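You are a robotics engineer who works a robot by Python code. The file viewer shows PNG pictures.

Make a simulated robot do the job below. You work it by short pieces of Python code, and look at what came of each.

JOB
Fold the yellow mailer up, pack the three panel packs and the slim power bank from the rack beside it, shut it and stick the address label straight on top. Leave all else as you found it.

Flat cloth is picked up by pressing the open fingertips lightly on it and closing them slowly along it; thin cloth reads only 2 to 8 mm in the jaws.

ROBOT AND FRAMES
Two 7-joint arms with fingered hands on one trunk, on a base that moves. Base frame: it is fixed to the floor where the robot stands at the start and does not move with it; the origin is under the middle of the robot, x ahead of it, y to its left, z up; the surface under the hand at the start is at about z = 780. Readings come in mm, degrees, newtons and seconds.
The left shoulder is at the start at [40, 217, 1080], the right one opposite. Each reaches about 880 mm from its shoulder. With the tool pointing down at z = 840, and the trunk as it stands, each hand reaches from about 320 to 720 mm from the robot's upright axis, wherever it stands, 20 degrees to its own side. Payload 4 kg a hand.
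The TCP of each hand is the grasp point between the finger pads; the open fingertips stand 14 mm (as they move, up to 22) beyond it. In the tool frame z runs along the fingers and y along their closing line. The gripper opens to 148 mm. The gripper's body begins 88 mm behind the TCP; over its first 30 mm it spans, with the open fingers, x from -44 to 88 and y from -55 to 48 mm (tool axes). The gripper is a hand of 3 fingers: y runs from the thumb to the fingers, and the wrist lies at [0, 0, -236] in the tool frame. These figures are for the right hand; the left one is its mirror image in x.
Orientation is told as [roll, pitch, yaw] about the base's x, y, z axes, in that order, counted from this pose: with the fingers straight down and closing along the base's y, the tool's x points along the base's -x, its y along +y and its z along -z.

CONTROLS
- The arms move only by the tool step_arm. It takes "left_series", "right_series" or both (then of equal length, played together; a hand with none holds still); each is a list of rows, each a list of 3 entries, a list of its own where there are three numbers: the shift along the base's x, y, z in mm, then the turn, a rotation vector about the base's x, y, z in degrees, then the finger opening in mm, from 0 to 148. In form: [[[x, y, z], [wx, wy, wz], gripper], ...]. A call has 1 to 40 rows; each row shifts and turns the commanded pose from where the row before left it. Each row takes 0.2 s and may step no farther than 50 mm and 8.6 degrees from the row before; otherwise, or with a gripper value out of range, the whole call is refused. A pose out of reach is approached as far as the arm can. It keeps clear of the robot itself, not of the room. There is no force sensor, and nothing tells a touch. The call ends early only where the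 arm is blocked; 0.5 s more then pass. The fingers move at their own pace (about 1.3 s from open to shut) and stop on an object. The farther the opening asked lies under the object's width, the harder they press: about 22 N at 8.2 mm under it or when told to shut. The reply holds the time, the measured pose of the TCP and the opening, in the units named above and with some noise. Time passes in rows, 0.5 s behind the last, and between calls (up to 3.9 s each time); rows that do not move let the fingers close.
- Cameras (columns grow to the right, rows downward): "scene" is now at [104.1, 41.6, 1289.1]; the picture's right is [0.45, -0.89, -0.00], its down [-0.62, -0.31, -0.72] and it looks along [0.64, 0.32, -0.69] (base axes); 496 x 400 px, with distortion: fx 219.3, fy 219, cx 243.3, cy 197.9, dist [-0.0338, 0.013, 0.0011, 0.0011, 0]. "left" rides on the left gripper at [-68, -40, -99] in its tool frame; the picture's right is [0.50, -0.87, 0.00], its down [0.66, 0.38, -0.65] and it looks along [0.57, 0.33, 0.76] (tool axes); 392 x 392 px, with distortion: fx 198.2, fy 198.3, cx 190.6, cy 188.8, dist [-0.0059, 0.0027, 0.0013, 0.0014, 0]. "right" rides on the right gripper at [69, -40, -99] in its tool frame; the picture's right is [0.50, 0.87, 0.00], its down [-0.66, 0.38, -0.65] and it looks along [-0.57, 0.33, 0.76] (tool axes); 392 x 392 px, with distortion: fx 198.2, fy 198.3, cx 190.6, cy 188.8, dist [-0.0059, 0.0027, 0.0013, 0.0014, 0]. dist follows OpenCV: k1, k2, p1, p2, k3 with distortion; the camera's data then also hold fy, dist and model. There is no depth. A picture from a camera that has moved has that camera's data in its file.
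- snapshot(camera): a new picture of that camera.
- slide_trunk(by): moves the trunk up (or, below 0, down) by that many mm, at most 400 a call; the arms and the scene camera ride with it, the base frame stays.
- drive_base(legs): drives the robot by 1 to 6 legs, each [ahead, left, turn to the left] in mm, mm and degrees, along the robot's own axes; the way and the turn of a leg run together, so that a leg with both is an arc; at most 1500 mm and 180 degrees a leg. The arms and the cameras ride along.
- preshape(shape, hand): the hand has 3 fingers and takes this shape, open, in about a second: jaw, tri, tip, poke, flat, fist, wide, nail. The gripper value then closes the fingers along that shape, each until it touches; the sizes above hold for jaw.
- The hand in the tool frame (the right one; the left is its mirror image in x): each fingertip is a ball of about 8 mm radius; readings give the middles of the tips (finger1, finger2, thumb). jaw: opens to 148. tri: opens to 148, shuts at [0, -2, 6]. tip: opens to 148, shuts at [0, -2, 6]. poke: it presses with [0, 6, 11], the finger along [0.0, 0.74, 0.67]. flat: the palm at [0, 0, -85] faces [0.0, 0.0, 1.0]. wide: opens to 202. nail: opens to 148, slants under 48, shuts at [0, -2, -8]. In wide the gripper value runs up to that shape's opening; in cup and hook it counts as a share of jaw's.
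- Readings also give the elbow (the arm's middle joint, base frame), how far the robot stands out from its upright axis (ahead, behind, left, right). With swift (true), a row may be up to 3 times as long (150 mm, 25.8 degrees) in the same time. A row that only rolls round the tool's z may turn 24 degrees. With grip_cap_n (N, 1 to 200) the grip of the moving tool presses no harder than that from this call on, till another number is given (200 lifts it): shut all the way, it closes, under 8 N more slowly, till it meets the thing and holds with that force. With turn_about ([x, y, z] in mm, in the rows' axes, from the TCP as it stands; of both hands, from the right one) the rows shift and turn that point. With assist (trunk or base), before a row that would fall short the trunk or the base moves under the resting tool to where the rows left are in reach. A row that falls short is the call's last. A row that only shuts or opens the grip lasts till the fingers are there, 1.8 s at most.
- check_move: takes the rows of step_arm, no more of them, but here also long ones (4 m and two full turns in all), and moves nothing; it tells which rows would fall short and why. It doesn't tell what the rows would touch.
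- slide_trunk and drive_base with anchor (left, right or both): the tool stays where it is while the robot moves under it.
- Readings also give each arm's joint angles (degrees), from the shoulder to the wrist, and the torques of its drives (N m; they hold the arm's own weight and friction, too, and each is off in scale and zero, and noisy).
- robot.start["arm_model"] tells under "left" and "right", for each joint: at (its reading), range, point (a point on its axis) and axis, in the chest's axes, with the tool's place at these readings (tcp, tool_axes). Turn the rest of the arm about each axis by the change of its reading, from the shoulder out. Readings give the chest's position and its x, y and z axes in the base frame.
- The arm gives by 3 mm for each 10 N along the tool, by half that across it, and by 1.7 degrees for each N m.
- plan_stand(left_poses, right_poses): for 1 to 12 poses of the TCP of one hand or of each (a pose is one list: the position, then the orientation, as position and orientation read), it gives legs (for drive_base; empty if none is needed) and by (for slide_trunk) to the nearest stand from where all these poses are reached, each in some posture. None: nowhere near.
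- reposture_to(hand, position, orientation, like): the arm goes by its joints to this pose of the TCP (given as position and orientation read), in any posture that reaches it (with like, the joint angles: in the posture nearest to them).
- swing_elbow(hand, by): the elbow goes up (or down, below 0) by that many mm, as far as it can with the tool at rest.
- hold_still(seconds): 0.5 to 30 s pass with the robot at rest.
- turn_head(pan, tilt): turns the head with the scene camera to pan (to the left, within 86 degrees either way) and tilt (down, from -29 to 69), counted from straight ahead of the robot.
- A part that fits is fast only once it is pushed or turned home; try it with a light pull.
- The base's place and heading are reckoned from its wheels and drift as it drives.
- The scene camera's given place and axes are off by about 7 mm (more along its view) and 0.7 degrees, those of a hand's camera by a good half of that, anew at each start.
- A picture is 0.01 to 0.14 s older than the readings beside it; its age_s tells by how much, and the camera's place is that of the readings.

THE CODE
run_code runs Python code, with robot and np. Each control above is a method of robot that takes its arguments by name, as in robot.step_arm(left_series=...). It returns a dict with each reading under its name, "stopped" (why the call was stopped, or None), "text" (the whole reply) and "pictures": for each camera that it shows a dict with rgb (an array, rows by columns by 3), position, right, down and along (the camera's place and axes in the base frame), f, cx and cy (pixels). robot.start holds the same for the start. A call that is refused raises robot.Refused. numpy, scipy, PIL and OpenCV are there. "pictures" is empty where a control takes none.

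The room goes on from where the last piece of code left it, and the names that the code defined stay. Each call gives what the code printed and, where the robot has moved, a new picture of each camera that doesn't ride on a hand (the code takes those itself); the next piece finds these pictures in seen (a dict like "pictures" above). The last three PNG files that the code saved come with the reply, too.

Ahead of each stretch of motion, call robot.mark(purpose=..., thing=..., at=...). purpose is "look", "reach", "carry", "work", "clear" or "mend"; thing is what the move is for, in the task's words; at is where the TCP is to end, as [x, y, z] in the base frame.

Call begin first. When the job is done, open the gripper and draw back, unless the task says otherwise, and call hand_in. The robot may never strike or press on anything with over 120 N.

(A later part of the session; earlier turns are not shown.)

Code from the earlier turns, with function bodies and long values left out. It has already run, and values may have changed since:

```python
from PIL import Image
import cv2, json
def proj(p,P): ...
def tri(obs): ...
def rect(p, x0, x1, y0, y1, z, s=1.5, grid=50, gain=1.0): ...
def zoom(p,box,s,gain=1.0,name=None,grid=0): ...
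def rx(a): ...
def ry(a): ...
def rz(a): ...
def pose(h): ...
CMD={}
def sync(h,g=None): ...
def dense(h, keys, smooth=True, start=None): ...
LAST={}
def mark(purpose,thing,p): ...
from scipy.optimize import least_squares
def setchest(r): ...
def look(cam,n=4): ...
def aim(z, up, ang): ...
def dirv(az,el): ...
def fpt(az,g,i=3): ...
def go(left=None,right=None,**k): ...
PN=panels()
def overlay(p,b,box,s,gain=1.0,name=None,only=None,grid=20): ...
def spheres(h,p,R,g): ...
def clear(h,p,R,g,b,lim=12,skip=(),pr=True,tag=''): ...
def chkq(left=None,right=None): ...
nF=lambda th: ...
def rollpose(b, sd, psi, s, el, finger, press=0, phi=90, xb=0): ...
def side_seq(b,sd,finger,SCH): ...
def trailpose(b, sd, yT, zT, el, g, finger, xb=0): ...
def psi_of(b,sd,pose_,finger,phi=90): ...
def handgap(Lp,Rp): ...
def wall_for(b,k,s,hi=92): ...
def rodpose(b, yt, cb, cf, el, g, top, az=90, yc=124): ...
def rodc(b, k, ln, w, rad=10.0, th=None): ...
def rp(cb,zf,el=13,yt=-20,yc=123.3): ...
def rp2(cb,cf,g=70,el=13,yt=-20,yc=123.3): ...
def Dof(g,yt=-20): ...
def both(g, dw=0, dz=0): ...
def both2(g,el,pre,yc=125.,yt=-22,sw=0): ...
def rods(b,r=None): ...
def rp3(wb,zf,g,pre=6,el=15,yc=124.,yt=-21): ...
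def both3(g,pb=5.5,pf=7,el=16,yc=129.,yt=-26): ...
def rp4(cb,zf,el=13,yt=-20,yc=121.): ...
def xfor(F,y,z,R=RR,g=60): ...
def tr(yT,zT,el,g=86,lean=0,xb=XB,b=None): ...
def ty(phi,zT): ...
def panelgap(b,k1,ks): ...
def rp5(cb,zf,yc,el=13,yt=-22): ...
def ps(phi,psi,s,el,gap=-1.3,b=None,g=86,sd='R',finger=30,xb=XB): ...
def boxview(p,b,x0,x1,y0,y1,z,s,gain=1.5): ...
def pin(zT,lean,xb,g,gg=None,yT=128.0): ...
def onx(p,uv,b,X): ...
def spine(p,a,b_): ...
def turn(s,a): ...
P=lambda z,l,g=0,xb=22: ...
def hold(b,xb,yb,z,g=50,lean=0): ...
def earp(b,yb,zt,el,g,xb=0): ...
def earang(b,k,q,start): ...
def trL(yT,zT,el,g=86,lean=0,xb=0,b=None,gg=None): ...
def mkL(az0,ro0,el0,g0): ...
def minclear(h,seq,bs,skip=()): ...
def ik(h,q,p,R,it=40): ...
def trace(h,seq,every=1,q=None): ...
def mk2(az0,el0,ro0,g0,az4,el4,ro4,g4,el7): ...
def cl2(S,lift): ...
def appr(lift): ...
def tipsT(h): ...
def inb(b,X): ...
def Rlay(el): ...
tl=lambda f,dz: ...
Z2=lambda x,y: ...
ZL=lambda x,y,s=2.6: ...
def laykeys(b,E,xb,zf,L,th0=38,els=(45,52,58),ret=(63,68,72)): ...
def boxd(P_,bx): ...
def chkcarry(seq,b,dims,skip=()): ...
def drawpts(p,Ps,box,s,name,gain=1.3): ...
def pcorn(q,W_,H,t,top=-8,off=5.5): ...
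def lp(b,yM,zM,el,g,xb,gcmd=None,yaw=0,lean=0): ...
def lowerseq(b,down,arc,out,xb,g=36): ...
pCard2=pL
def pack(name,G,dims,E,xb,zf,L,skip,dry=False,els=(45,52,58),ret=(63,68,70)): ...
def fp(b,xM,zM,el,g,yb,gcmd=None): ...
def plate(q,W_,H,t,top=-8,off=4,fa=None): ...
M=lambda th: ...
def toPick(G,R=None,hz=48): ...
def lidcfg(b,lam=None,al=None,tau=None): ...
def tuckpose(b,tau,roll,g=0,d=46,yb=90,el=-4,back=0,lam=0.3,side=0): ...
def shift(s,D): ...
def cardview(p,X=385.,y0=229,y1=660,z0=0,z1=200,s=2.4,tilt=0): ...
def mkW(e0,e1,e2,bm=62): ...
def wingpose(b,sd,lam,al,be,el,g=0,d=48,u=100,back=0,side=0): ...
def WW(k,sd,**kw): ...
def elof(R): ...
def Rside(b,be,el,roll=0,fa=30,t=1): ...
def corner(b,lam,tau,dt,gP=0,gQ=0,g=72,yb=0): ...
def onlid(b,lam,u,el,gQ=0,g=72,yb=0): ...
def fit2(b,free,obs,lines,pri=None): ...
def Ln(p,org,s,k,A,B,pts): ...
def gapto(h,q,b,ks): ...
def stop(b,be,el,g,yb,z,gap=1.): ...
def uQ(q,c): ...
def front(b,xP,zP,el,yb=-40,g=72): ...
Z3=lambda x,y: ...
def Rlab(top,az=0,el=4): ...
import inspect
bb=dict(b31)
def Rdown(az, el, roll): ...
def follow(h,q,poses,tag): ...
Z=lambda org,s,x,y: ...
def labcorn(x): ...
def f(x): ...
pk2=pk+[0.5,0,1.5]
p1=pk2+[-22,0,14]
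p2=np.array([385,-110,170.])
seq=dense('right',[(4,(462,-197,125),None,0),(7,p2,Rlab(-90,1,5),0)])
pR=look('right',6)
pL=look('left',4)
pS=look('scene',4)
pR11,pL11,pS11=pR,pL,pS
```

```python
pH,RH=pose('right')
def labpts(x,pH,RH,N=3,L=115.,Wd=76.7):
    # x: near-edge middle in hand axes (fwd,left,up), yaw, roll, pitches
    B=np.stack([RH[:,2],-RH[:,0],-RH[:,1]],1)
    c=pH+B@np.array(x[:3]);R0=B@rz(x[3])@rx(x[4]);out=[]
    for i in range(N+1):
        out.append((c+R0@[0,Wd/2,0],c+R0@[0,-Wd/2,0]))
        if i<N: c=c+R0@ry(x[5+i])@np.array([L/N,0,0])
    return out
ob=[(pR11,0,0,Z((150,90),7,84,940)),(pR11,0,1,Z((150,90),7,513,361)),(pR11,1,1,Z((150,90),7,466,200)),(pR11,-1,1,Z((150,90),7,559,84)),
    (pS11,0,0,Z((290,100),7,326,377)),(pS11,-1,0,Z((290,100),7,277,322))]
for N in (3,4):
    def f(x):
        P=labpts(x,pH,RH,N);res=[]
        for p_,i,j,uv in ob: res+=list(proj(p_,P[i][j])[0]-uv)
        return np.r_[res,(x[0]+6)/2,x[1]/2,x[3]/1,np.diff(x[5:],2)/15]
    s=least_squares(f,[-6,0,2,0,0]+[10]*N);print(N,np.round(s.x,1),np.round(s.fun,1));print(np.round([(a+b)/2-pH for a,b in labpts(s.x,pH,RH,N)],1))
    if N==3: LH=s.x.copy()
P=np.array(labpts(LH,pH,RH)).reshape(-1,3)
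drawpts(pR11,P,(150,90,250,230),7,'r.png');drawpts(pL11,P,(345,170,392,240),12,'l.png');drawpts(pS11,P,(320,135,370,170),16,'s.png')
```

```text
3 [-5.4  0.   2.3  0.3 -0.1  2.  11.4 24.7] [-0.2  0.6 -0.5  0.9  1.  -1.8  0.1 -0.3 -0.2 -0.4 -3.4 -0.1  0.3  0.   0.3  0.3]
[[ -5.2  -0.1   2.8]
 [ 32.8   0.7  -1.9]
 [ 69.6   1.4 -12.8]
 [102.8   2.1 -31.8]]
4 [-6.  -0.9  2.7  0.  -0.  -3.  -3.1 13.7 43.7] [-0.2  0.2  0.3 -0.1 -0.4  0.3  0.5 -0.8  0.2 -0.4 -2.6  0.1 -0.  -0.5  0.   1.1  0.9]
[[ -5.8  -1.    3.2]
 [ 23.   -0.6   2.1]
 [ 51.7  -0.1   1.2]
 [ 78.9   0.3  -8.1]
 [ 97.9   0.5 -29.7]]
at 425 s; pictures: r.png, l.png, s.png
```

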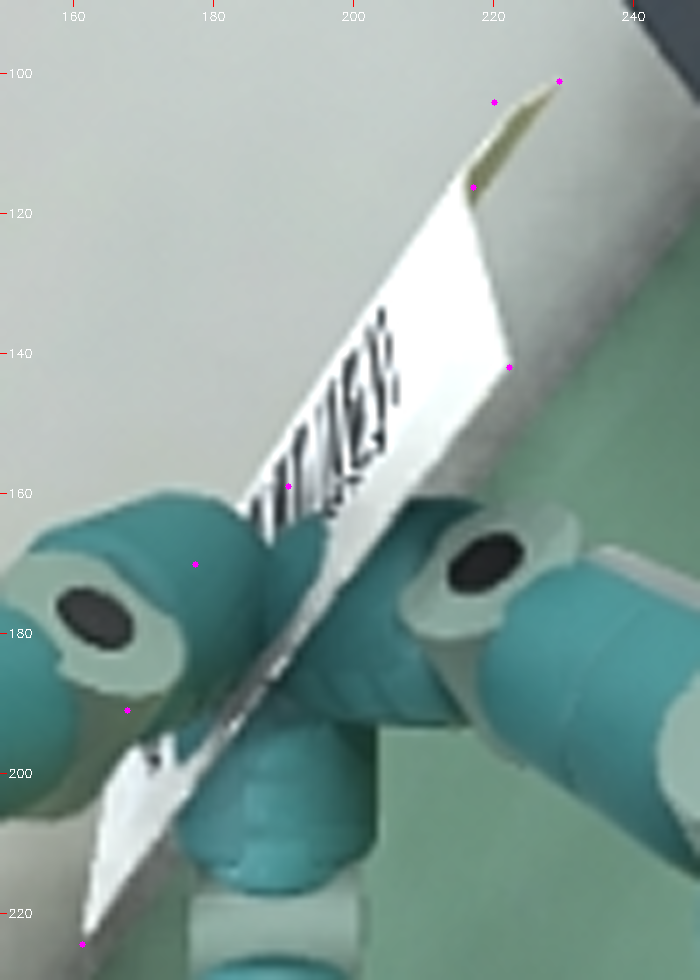

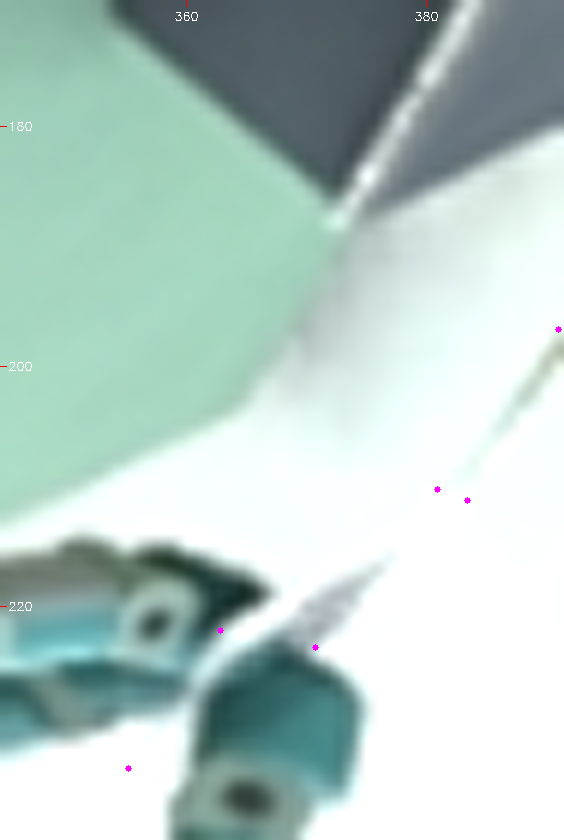

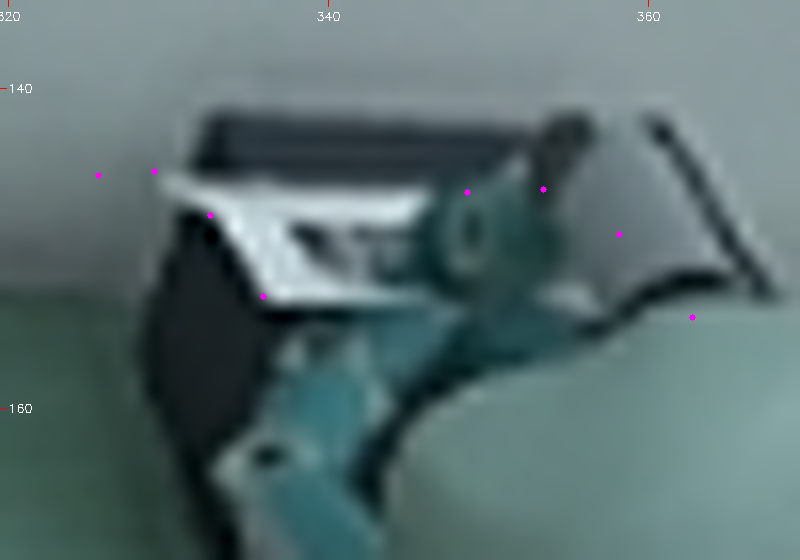

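```python
mark('carry','address label',(255,-110,170))
r=robot.drive_base(legs=[[-130,0,0]]);setchest(r);LAST['r']=r;sync('left');sync('right');print(r['text'])
print(CMD['left'][0],CMD['right'][0])
pR=look('right',6);pL=look('left',6);pS=look('scene',8)
overlay(pR,bb,(0,0,392,392),2.5,1.0,'r.png',only=['lid','oL','oR'])
overlay(pL,bb,(0,0,392,392),2.5,.9,'l.png',only=['lid','oL','oR'])
c=proj(pS,(150,156,50))[0].astype(int);BX=(c[0]-60,c[1]-40,c[0]+60,c[1]+40);print(BX)
overlay(pS,bb,BX,8,1.3,'s.png',only=['lid','F','oL','oR','sL','sR'])
```

```text
time_s: 426.6
left_position: [500.1, 597.9, 948.9]
left_orientation: [-11.2, 16.8, 72.8]
left_finger_gap: 29.5
left_shape: jaw
left_fingertips: [[-19.4, 12.1, 6.0], [19.9, 10.3, 6.6], [-0.3, -22.8, 5.8]]
left_joint angles: [123.9, 42.8, -120.1, 111.6, -88.9, 66.0, 44.0]
left_joint torques: [17.26, -3.59, 7.29, -1.61, -0.24, -0.24, 0.13]
left_elbow: [381.1, 937.0, 1226.9]
right_position: [584.2, 148.4, 947.8]
right_orientation: [-85.0, 0.1, 73.8]
right_finger_gap: 9.2
right_shape: jaw
right_fingertips: [[5.3, 2.6, 2.1], [-4.5, 2.9, 1.9], [-0.4, -8.4, 3.6]]
right_joint angles: [64.7, 46.8, -73.7, 104.9, 152.5, 64.4, 66.8]
right_joint torques: [14.31, 3.61, 6.39, 1.98, -0.7, -0.24, -0.02]
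right_elbow: [121.3, 67.0, 971.3]
trunk travel left (down, up): [-250.0, 256.0]
robot x, y, heading: [-26.3, 590.6, -16.9]
stands out: [726.0, 276.0, 521.0, 537.0]
chest position: [-16.8, 591.5, 1079.8]
chest axes: [[0.9566, -0.2914, -0.0051], [0.2914, 0.9566, 0.0002], [0.0048, -0.0016, 1.0]]
head pan, tilt: [5.0, 41.9]
[ 45.8 291.8 168.8] [ 256.2 -111.2  168.2]
(np.int64(193), np.int64(160), np.int64(313), np.int64(240))
at 427 s; pictures: scene, r.png, l.png, s.png
```

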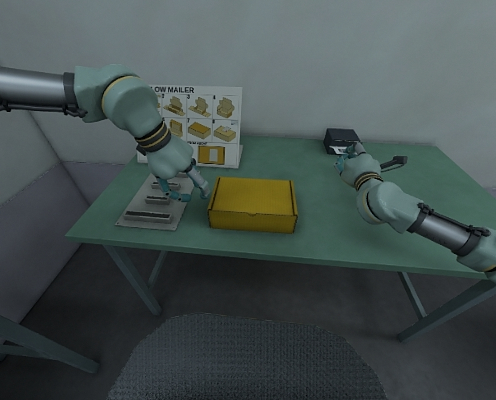

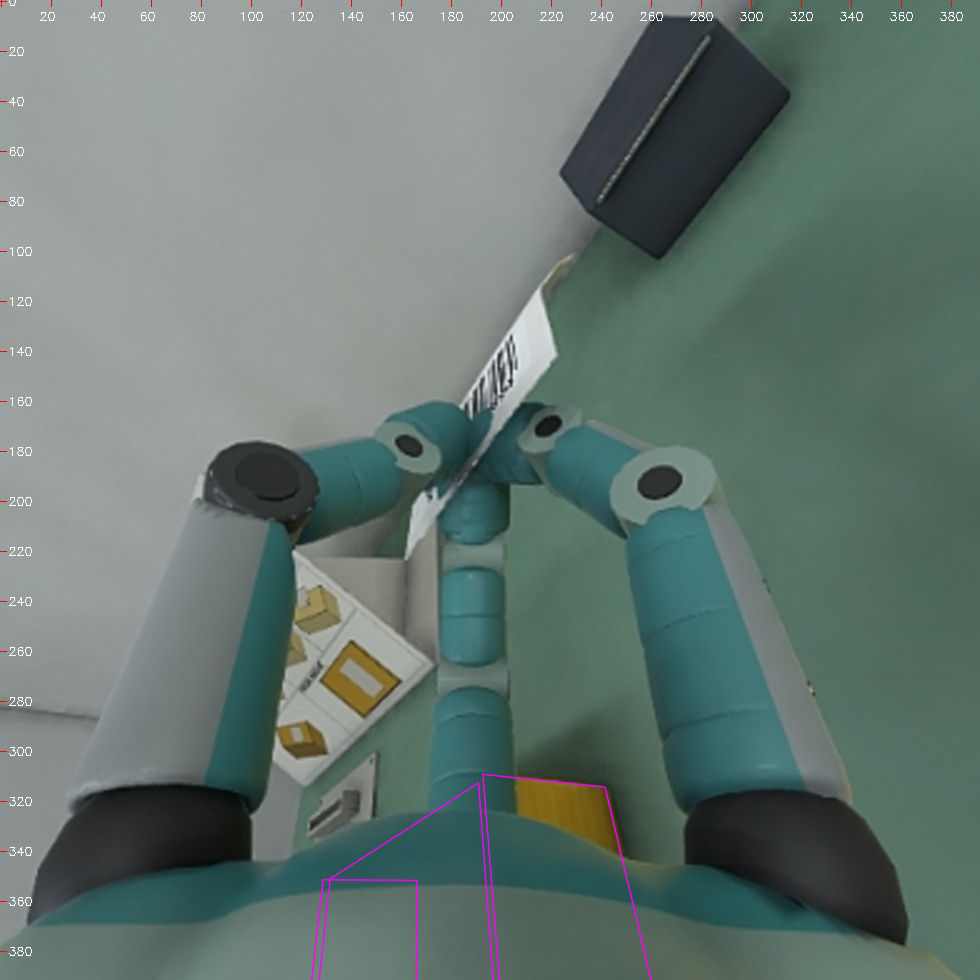

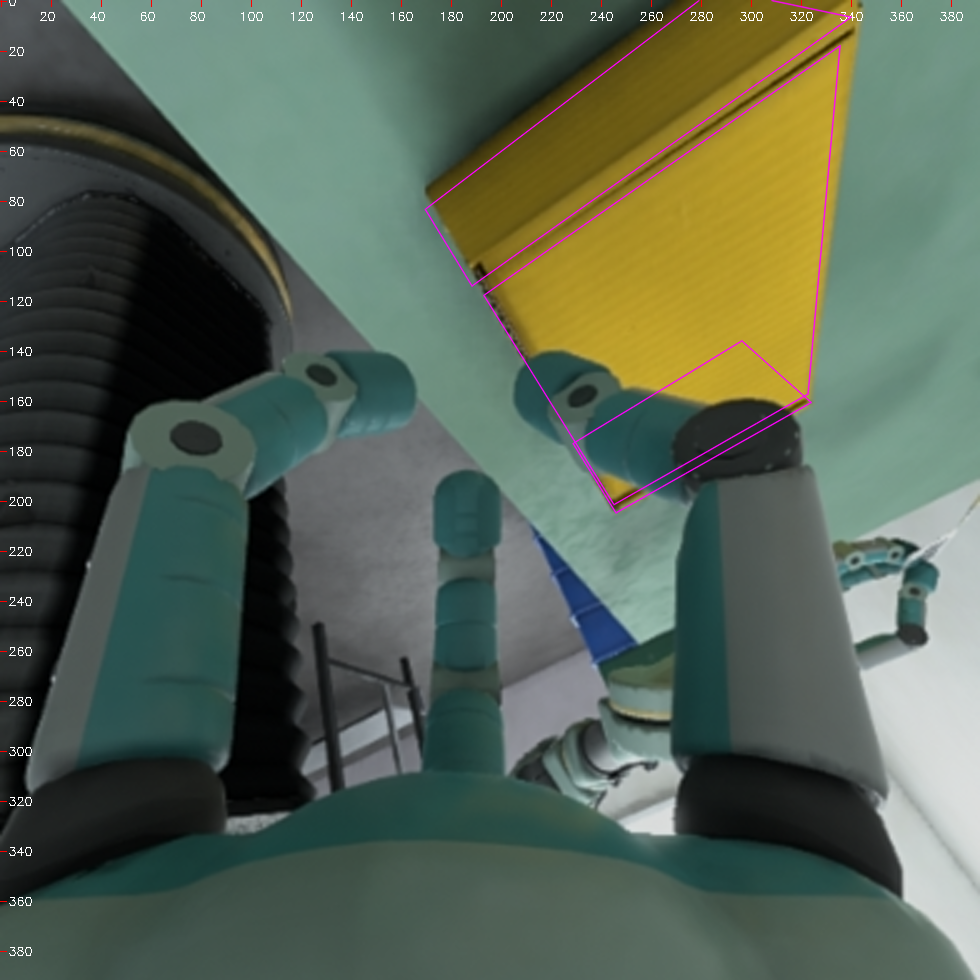

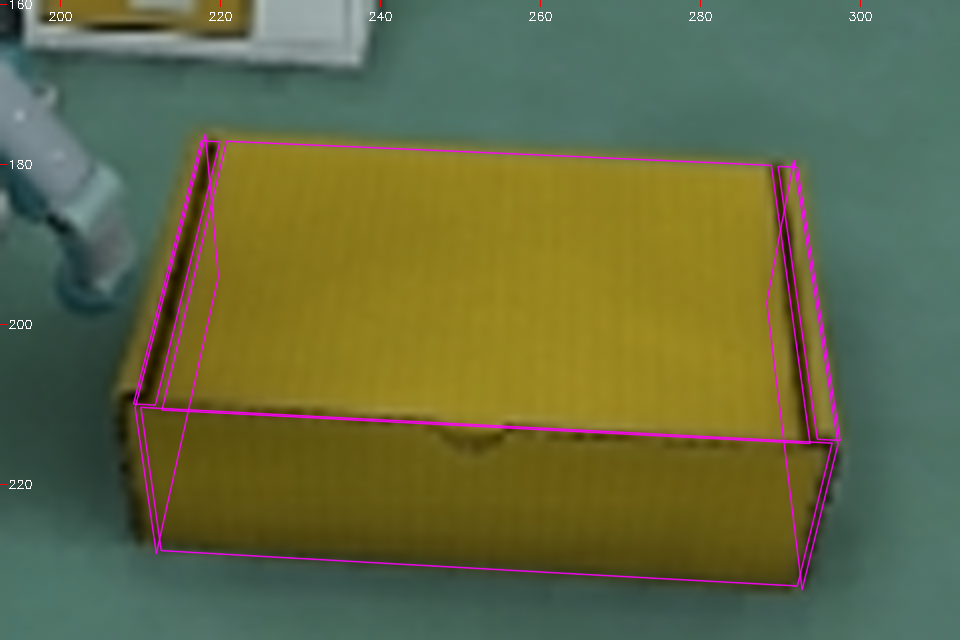

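```python
pR12,pL12,pS12=pR,pL,pS
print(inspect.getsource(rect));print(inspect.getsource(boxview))
a=boxview(pL12,bb,-100,100,-140,140,78,3);b_=boxview(pS12,bb,-100,100,-140,140,78,3)
print(type(a))
Image.fromarray(np.vstack([a,b_])).save('a.png')
zoom(pCard2,(0,0,pCard2['rgb'].shape[1],pCard2['rgb'].shape[0]),2.5,1.0,'c.png')
```

```text
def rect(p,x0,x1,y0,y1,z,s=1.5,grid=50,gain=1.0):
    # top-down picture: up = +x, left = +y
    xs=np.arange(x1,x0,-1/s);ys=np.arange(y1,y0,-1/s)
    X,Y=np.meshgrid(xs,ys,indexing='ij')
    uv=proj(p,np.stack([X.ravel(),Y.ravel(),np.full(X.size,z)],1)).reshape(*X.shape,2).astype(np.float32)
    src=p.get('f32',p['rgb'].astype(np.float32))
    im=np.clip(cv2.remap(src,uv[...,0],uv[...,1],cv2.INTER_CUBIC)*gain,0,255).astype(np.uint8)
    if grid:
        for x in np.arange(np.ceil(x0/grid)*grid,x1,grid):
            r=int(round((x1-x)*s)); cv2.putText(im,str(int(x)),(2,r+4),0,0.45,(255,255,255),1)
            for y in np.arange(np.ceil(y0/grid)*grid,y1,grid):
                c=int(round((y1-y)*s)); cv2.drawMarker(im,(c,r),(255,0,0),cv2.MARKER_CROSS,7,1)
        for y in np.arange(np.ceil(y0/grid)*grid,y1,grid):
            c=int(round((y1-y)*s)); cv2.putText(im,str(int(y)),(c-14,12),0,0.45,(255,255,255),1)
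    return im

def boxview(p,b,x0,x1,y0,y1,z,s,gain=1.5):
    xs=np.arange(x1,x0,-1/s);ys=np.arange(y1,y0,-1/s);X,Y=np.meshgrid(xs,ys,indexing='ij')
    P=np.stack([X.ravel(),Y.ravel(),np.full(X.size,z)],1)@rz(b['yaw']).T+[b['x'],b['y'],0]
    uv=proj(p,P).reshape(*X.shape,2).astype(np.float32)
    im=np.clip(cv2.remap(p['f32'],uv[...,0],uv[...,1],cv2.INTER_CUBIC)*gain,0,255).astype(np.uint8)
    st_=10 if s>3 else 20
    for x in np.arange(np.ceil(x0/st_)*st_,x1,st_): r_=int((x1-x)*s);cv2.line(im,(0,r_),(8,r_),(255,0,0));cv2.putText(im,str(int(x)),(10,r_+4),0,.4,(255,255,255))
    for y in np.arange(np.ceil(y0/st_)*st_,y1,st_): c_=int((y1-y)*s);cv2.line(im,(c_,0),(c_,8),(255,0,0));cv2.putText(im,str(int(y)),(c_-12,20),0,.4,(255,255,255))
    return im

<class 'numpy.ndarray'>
at 427 s; pictures: a.png, c.png
```

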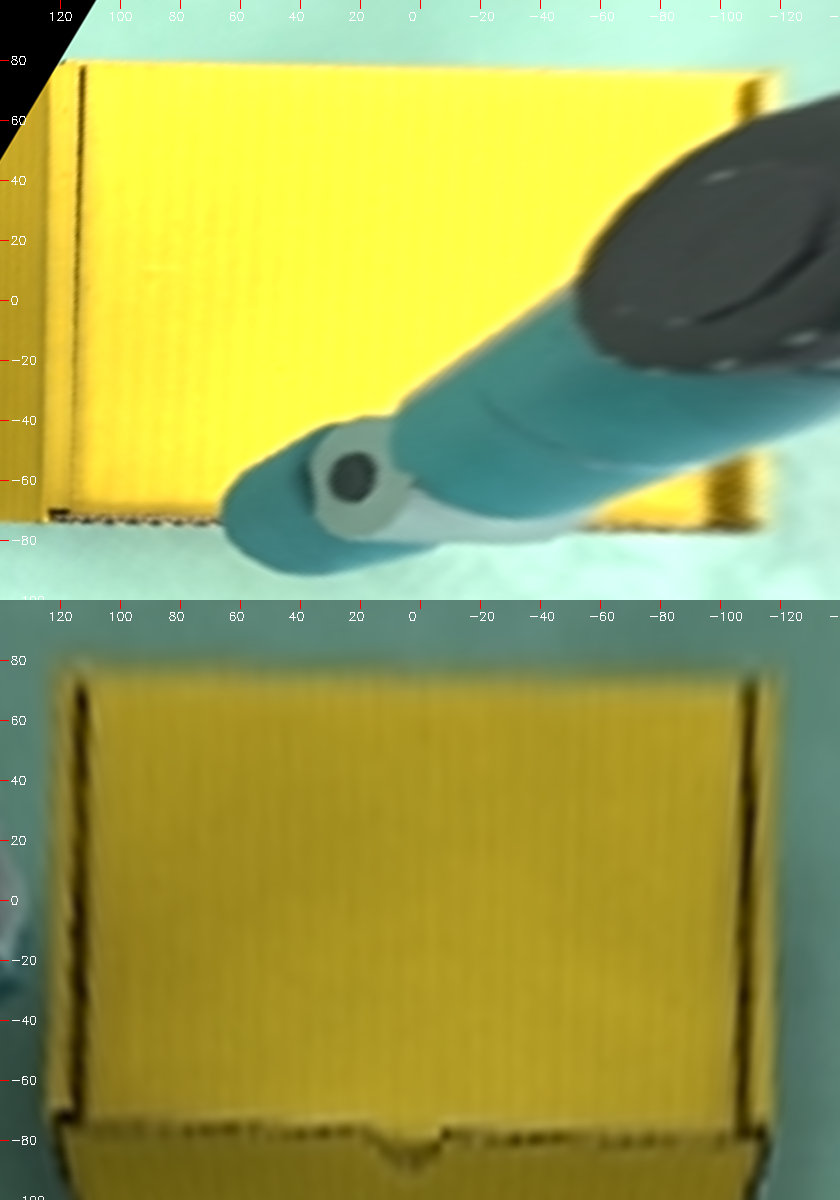

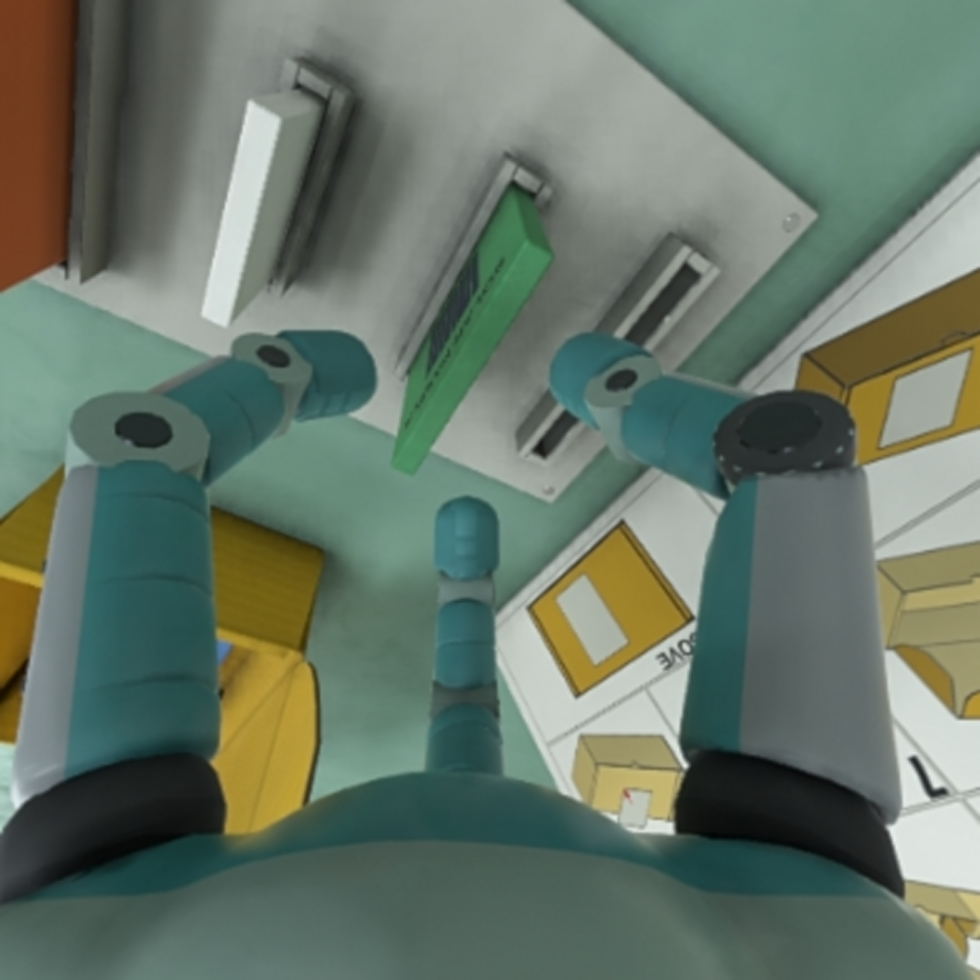

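```python
H_=cv2.getPerspectiveTransform(np.float32([(623,521),(693,619),(577,697),(528,606)]),np.float32([(-77,120),(77,120),(77,-120),(-77,-120)]))
print(np.round(cv2.perspectiveTransform(np.float32([[(584,575),(628,642),(594,666),(557,601)]]),H_)))
bL=dict(bb);bL.update(x=151.2,y=159.5,yaw=1.1)
overlay(pL12,bL,(150,0,392,230),4,.9,'l.png',only=['lid','oL','oR'])
yawL=1.1-0.2
def Wb(v): return np.array([bL['x'],bL['y'],0])+rz(bL['yaw'])@np.array(v,float)
YL=-15
hov=Wb((-50,YL,135));Rh=Rlab(-90,yawL,7)
seq=dense('right',[(5,(150,30,160),Rlab(-90,1,6),0),(6,hov,Rh,0)])
print(chkq(None,seq));print(np.round(trace('right',seq))[::2])
seq2=seq+dense('right',[(3,Wb((-52,YL,104)),Rlab(-90,yawL,9),0),(3,Wb((-85,YL,104)),Rlab(-90,yawL,9),20),(5,Wb((-100,-120,150)),Rlab(-90,10,15),20)],start=seq[-1])
print(chkq(None,seq2));print(np.round(trace('right',seq2))[10::2])
for q_ in seq2[10:17]: clear('right',*q_,bL,lim=15)
```

```text
[[[-55.  12.]
  [ 55.  15.]
  [ 56. -61.]
  [-52. -60.]]]
every row is in reach
[[ 64.  45. -75. 111. 148.  74.  63.   0.]
 [ 63.  39. -77. 120. 139.  93.  55.   0.]
 [ 62.  32. -80. 124. 130. 108.  46.   0.]
 [ 62.  24. -82. 125. 121. 119.  39.   0.]
 [ 60.  18. -84. 123. 114. 127.  34.   0.]
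 [ 59.  13. -85. 120. 110. 130.  32.   0.]]
every row is in reach
[[ 59.  13. -85. 120. 110. 130.  32.   0.]
 [ 57.  13. -87. 118. 111. 127.  35.   0.]
 [ 57.  13. -87. 119. 109. 130.  34.   0.]
 [ 55.  12. -88. 123. 101. 137.  27.   0.]
 [ 57.  17. -87. 130. 108. 135.  28.   0.]
 [ 60.  28. -84. 140. 122. 128.  32.   0.]]
 right [101. 144. 135.] {}
 right [101. 144. 120.] {}
 right [101. 144. 109.] {'F': 'f150_mid 9', 'lid': 'f150_mid 9', 'tuck': 'f150_mid 9'}
 right [ 99. 144. 104.] {'F': 'f150_mid 5', 'lid': 'f150_mid 5', 'tuck': 'f150_mid 5'}
 right [ 91. 143. 104.] {'F': 'f150_mid 4', 'lid': 'f150_mid 5', 'tuck': 'f150_mid 5'}
 right [ 77. 143. 104.] {'F': 'f150_tip 6', 'lid': 'f150_tip 7', 'tuck': 'f150_tip 7'}
 right [ 67. 143. 104.] {'F': 'f150_tip 8', 'lid': 'f150_tip 9', 'tuck': 'f150_tip 9'}
at 427 s; pictures: scene, l.png
```

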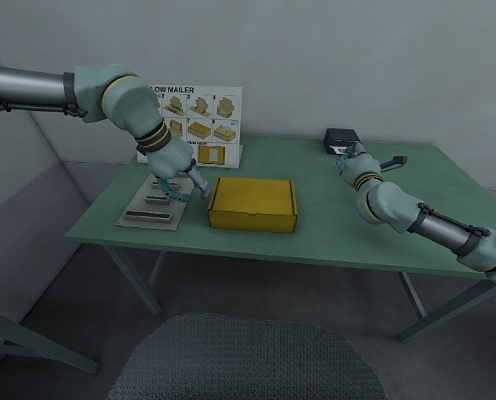

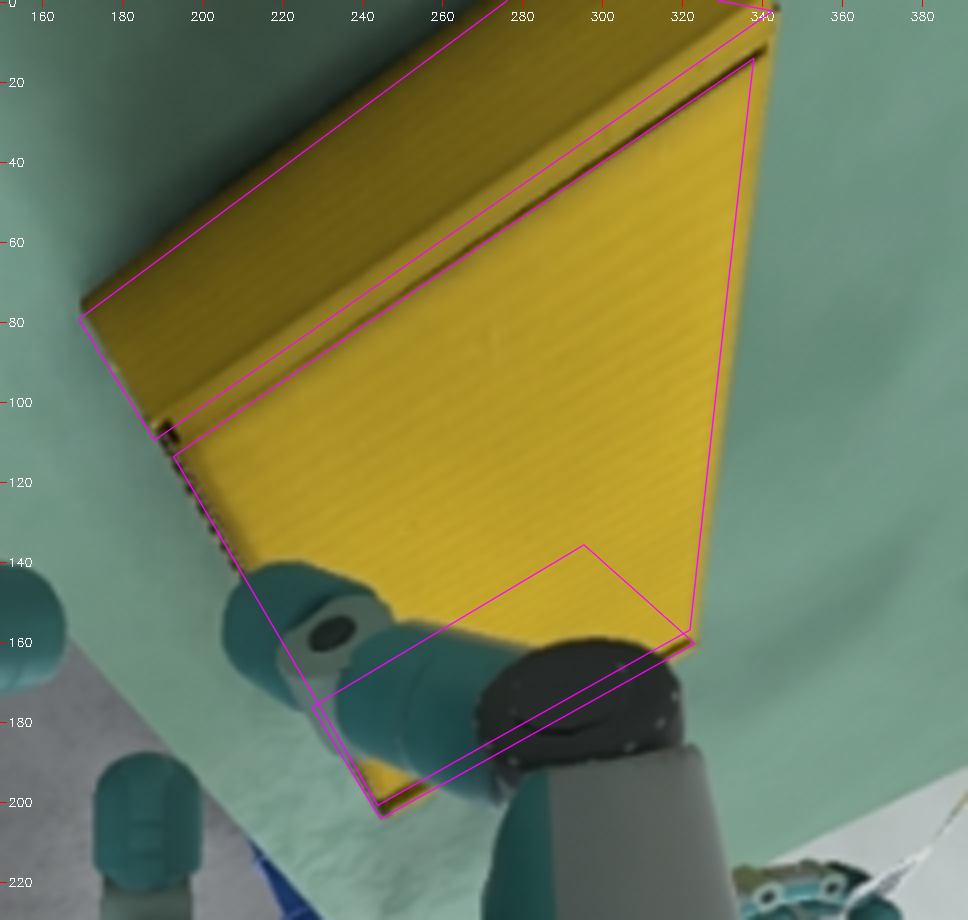

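```python
RLp=rz(bL['yaw'])@aim(dirv(0,72),dirv(0,0),-90)
GP=40
def press(x,y,zs,R=None,g=GP):
    # the pair of fingertips over box point (x,y), their undersides at height zs
    R=RLp if R is None else R
    m=(fpt(30,g)+fpt(150,g))/2
    return Wb((x,y,zs+8))-R@m,R,g
hov=Wb((-45,YL,130));Rh=Rlab(-90,yawL,7)
Rseq=dense('right',[(5,(155,30,158),Rlab(-90,1,6),0),(7,hov,Rh,0)])
sb=press(42,YL+25,140)
Lseq=dense('left',[(3,None,None,None),(9,*sb)])
print(chkq(Lseq,Rseq),handgap(Lseq,Rseq));print(np.round(trace('left',Lseq))[::3])
L2=Lseq+dense('left',[(3,*press(42,YL,74)),(3,*press(0,YL,74)),(3,*press(-42,YL,74))],start=Lseq[-1])
print(chkq(L2,None));print(np.round(trace('left',L2))[-9::3])
print(handgap([press(42,YL,74)],[(Wb((-50,YL,104)),Rh,10)]))
clear('left',*press(42,YL,77),bL,lim=15)
# label clearance from the left hand on the way
def labgap(Lq,Rq):
    P=np.array(labpts(LH,Rq[0],Rq[1]));pts=np.array([(P[i][0]*(1-u)+P[i][1]*u)*(1-t)+(P[i+1][0]*(1-u)+P[i+1][1]*u)*t for i in range(3) for u in np.linspace(0,1,7) for t in np.linspace(0,1,4)])
    C,rad,_=spheres('left',*Lq);return round((np.linalg.norm(C[:,None]-pts[None],axis=2)-rad[:,None]).min()),round(pts[:,2].min())
print([labgap(a,b) for a,b in zip(Lseq,Rseq)])
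```

```text
every row is in reach 30
[[ 123.   43. -120.  111.  -89.   66.   43.    0.]
 [ 124.   41. -121.  111.  -91.   66.   45.    0.]
 [ 123.   32. -121.  105.  -94.   68.   47.    0.]
 [ 118.   18. -121.   87.  -94.   72.   43.    0.]]
every row is in reach
[[ 110.    4. -122.   64.  -94.   74.   36.    0.]
 [ 108.    3. -122.   66.  -96.   71.   41.    0.]
 [ 111.    6. -123.   82. -100.   69.   54.    0.]]
40
 left [205. 146.  95.] {'B': 'f-90_tip 12', 'lid': 'f30_tip -1'}
[(354, 134), (315, 132), (280, 130), (245, 127), (210, 124), (173, 121), (134, 118), (93, 114), (53, 110), (25, 105), (17, 100), (29, 95)]
at 427 s; pictures: scene
```

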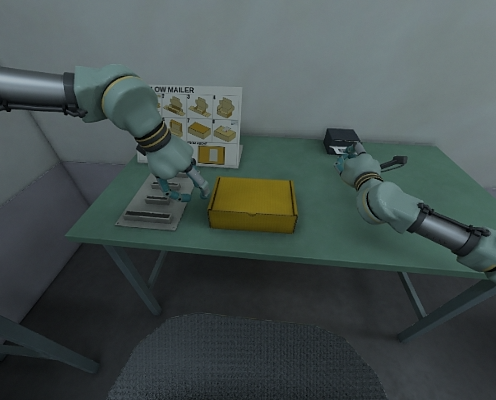

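```python
sb=press(42,YL+45,142)
Lseq=dense('left',[(3,None,None,None),(10,*sb)])
print([labgap(a,b) for a,b in zip(Lseq,Rseq+Rseq[-1:])][-5:],handgap(Lseq,Rseq))
mark('carry','address label',hov)
r=go(Lseq,Rseq)
pR=look('right',6);pL=look('left',6);pS=look('scene',8)
overlay(pR,bL,(0,0,392,392),2.5,1.0,'r.png',only=['lid'])
overlay(pL,bL,(0,0,392,392),2.5,.9,'l.png',only=['lid'])
zoom(pS,(180,130,340,270),6,1.3,'s.png',grid=20)
```

```text
[(74, 110), (45, 105), (27, 100), (24, 95), (31, 95)] 38
t 430.5 stopped: None
left at [202.9 193.1 159.7] err [-1.2  2.6 -0.3] rot err [-0.1 -0.1 -0. ] gap 37.9 
   tips [[-24.4, 13.7, 6.1], [23.2, 13.5, 6.2], [-0.1, -27.9, 5.8]] 
   q [115.1, 8.1, -122.4, 68.4, -91.9, 75.5, 33.6] tau [21.73, 0.5, 5.63, -3.1, -0.29, -0.23, 0.06] elbow [-76.  380.2 442.7]
right at [105.6 143.9 128.9] err [-0.9  0.2 -1.1] rot err [ 0.1  0.2 -0. ] gap 9.3 
   tips [[5.3, 2.6, 2.1], [-4.5, 2.9, 1.9], [-0.4, -8.4, 3.6]] 
   q [59.3, 13.0, -85.3, 119.5, 110.7, 128.6, 33.3] tau [13.07, -0.52, 4.74, 2.68, -0.81, -0.59, 0.01] elbow [ -96.6 -134.8  116.4]
at 430 s; pictures: scene, r.png, l.png, s.png
```

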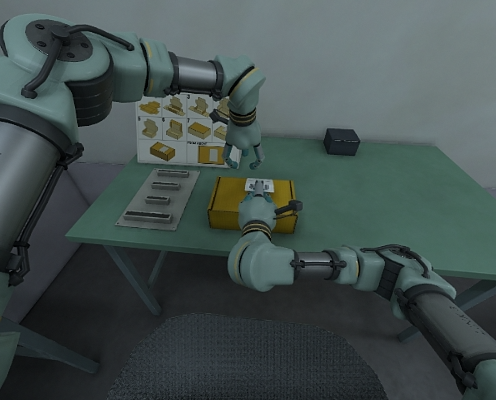

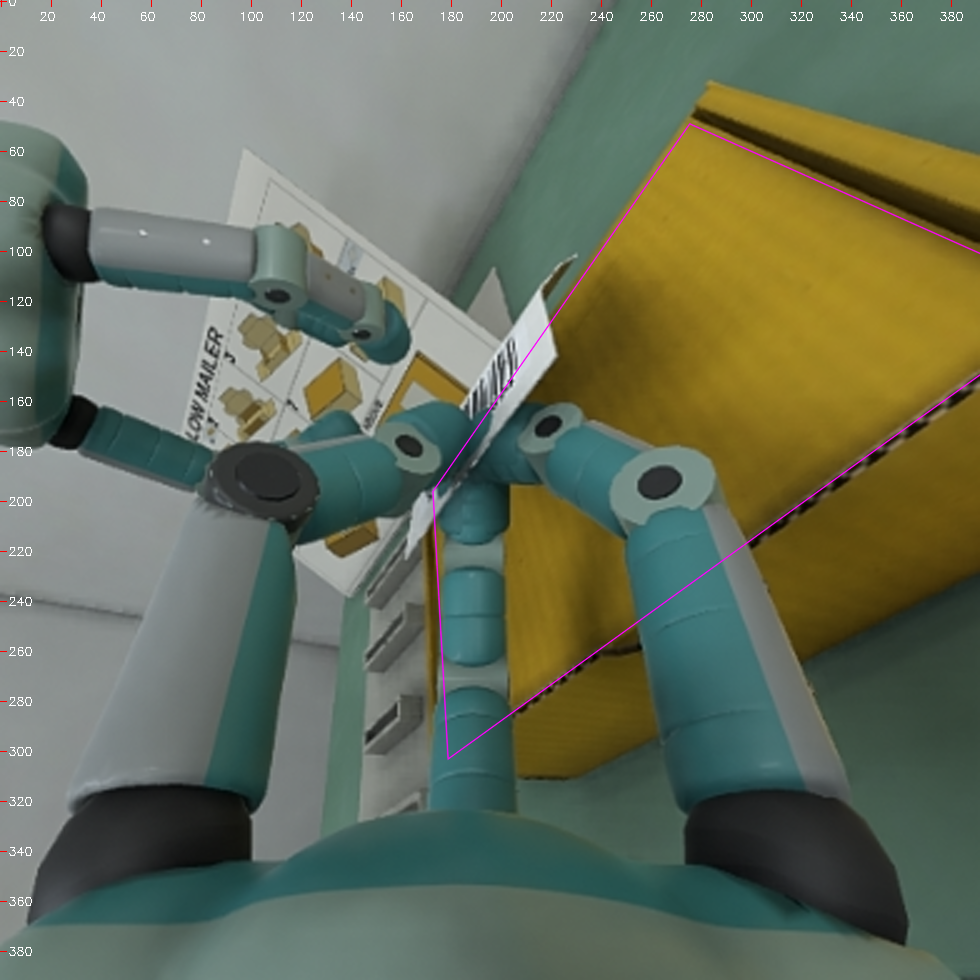

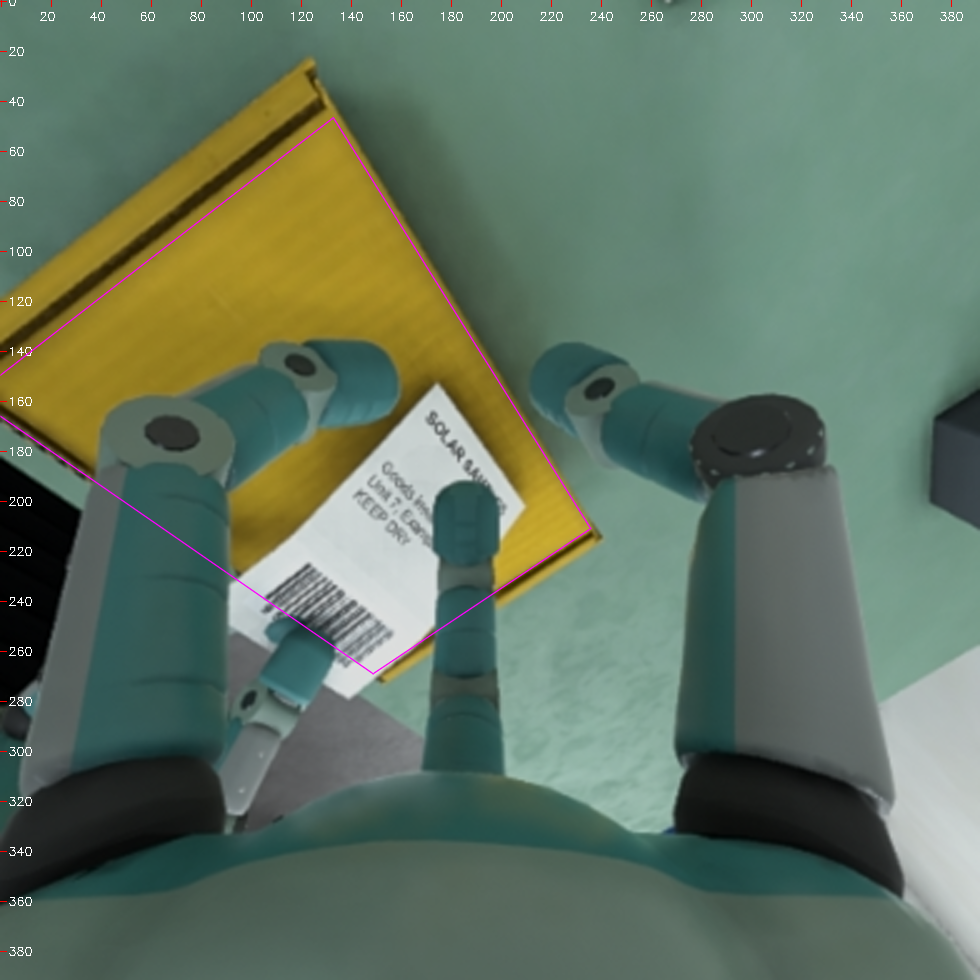

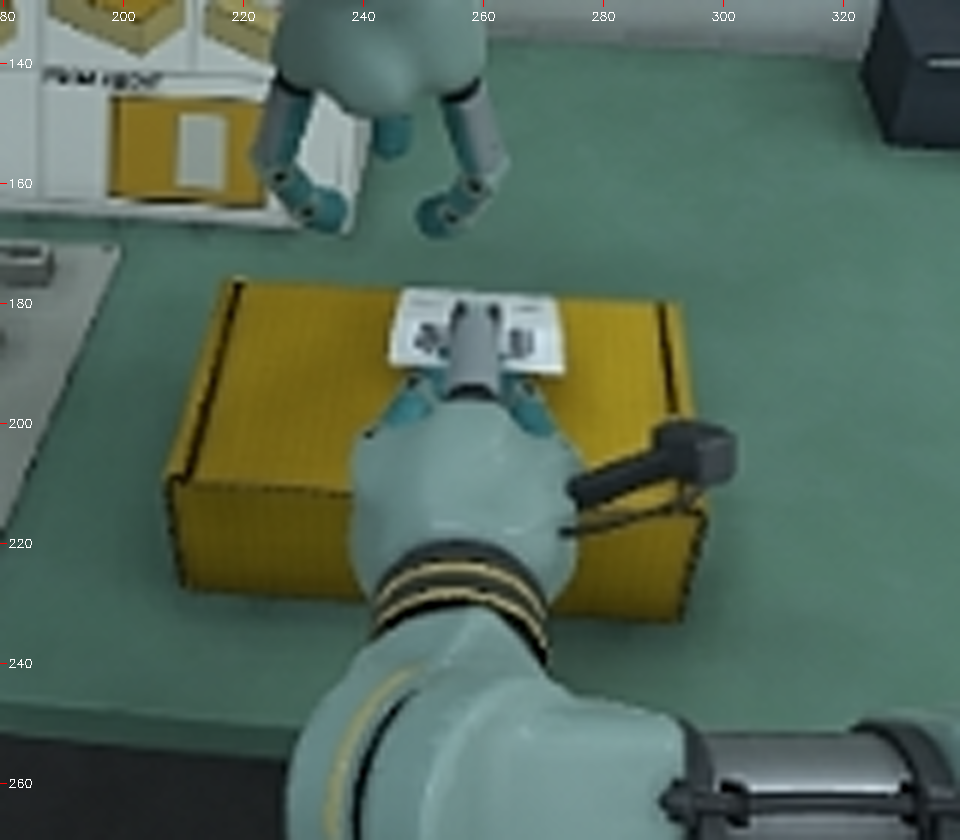

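```python
pR13,pL13,pS13=pR,pL,pS
zoom(pL,(80,140,250,290),6,1.0,'l.png',grid=10)
zoom(pR,(150,90,250,230),7,1.0,'r.png',grid=10)
a=boxview(pL13,bL,-100,100,-140,140,78,3,1.0);b_=boxview(pR13,bL,-100,100,-140,140,78,3,1.1)
Image.fromarray(np.vstack([a,b_])).save('a.png')
```

```text
at 430 s; pictures: l.png, r.png, a.png
```

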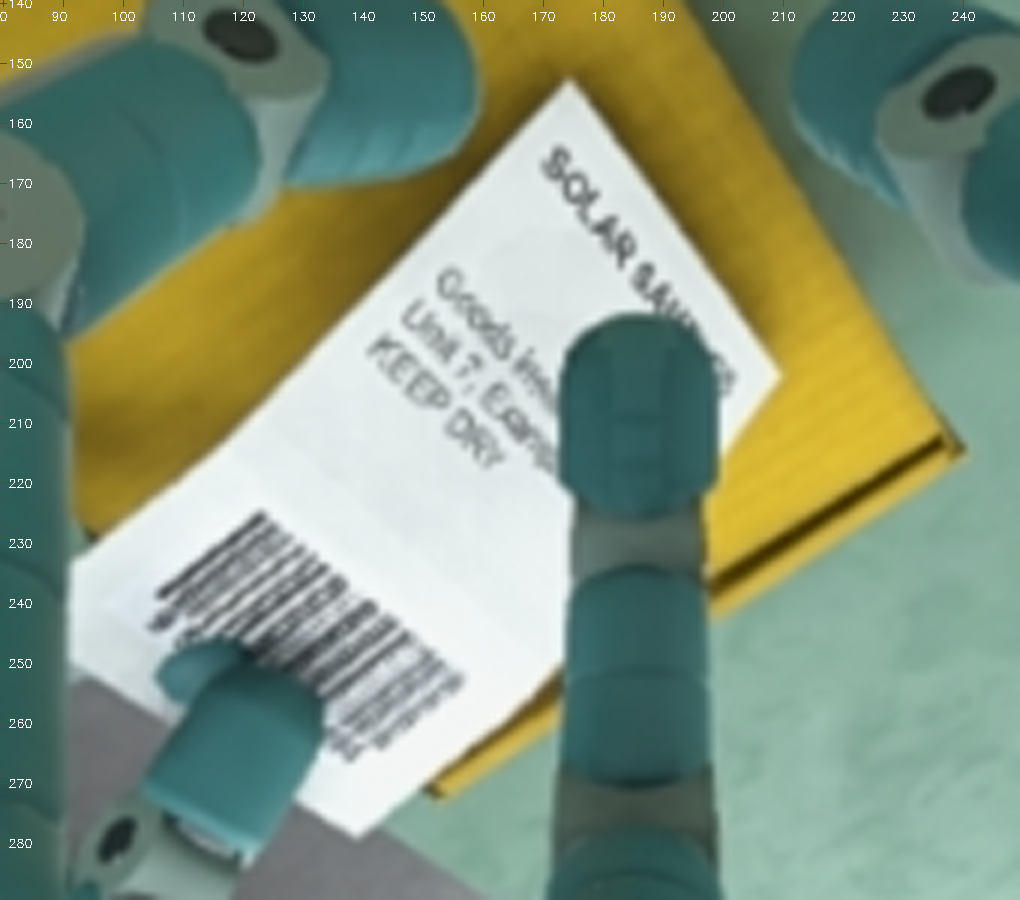

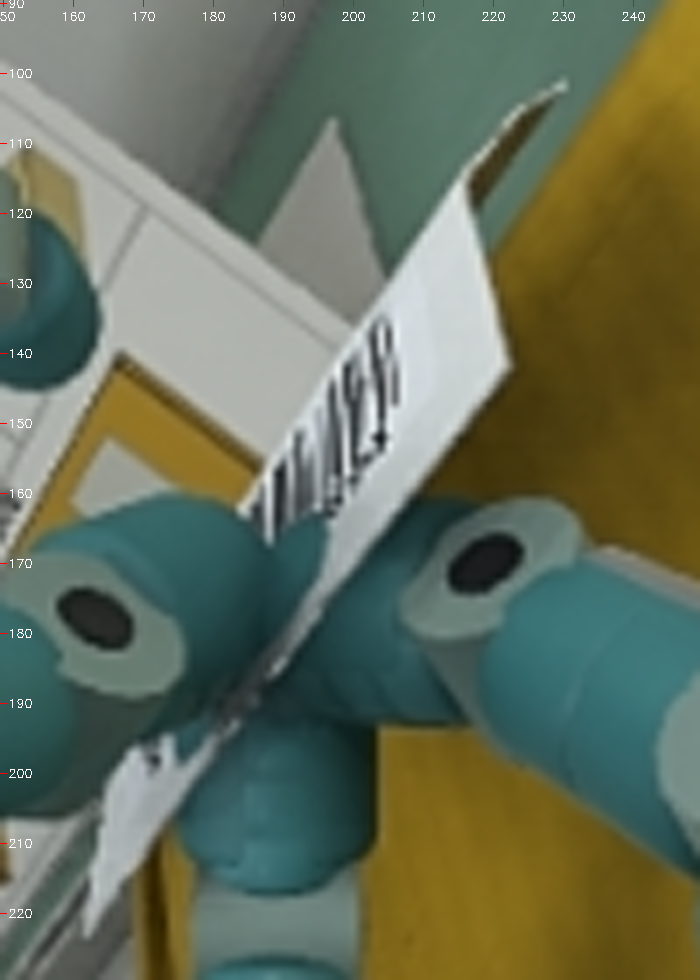

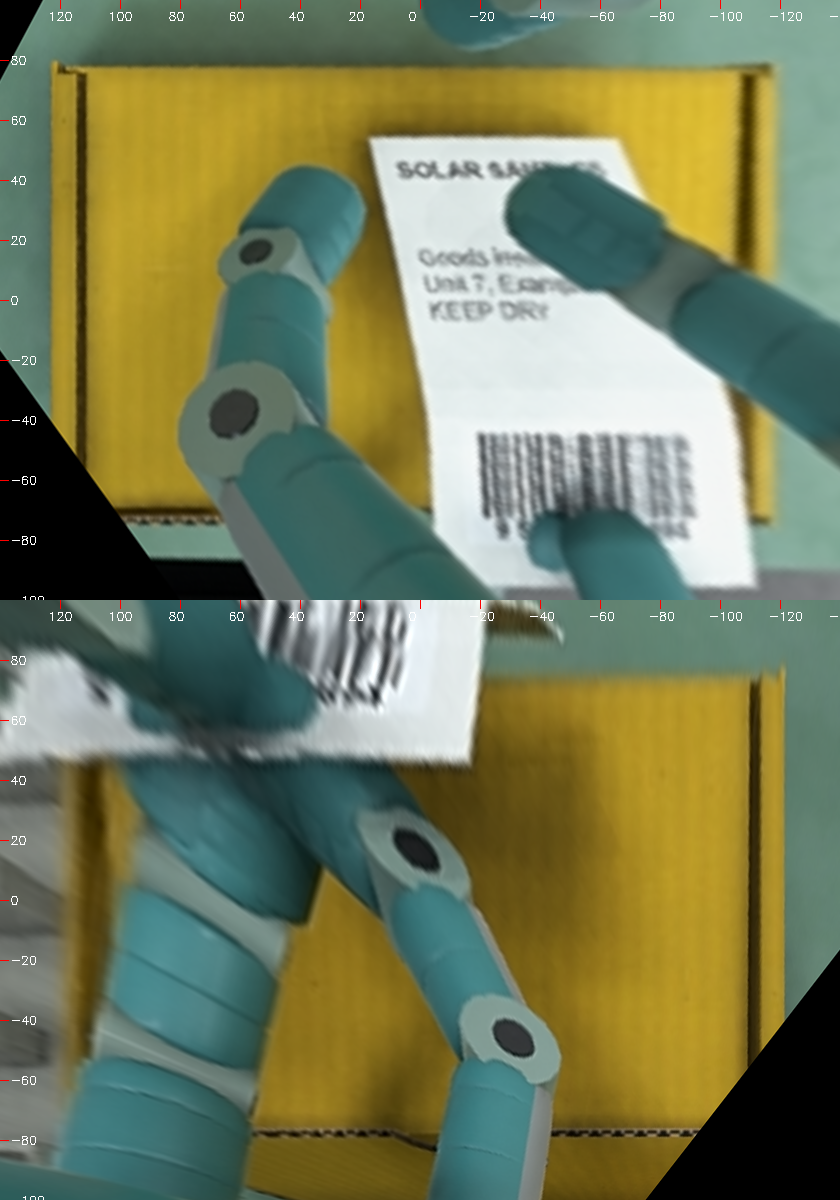

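```python
pH,RH=pose('right')
ob=[(pR13,0,0,Z((150,90),7,84,942)),(pR13,0,1,Z((150,90),7,513,366)),(pR13,3,1,Z((150,90),7,570,82)),
    (pL13,3,0,Z((80,140),6,569,76)),(pL13,3,1,Z((80,140),6,783,376)),(pL13,0,1,Z((80,140),6,357,839)),(pL13,1,0,Z((80,140),6,218,450))]
def f(x):
    P=labpts(x,pH,RH,3);res=[]
    for p_,i,j,uv in ob: res+=list(proj(p_,P[i][j])[0]-uv)
    return np.r_[res,(x[0]+6)/2,x[1]/2,x[3]/1,np.diff(x[5:],2)/15]
s=least_squares(f,LH);print(np.round(s.x,1),np.round(s.fun,1))
toBox=lambda P: (np.array(P)-[bL['x'],bL['y'],0])@rz(bL['yaw'])
print(np.round(toBox(np.array(labpts(s.x,pH,RH)).reshape(-1,3)),1));print(toBox(pH))
print('FR',toBox(tri([(pR13,ob[2][3]),(pL13,ob[4][3])])[0]))
# lid height from the two hand cameras: back right corner of the lid
print('lid corner',tri([(pR13,Z((0,0),2.5,697,118)),(pL13,Z((80,140),6,940,438))]),tri([(pR13,Z((0,0),2.5,710,80)),(pL13,Z((80,140),6,966,452))]))
drawpts(pL13,np.array(labpts(s.x,pH,RH)).reshape(-1,3),(80,140,250,290),6,'l.png')
```

```text
[-6.  -0.3  2.3  0.2 -0.   0.6 14.2 24.8] [-0.2  0.5  0.   0.3 -0.2  0.3  0.1  0.5 -0.  -0.1  0.6  0.4  0.8 -0.3  0.  -0.1  0.2 -0.2]
[[-51.5  23.3 132.1]
 [-51.6 -53.4 131.9]
 [-13.6  23.3 126.9]
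 [-13.6 -53.4 126.8]
 [ 22.1  23.4 113. ]
 [ 22.1 -53.3 112.8]
 [ 54.7  23.4  92.7]
 [ 54.7 -53.3  92.6]]
[-45.9 -14.8 128.9]
FR [ 54.7 -53.6  92.5]
lid corner (array([228.5,  49.6,  74.6]), [0.566768837556764, 0.5667688375567663]) (array([232.6,  39.7,  75.8]), [1.0902358960065879, 1.0902358960065446])
at 430 s; pictures: l.png
```

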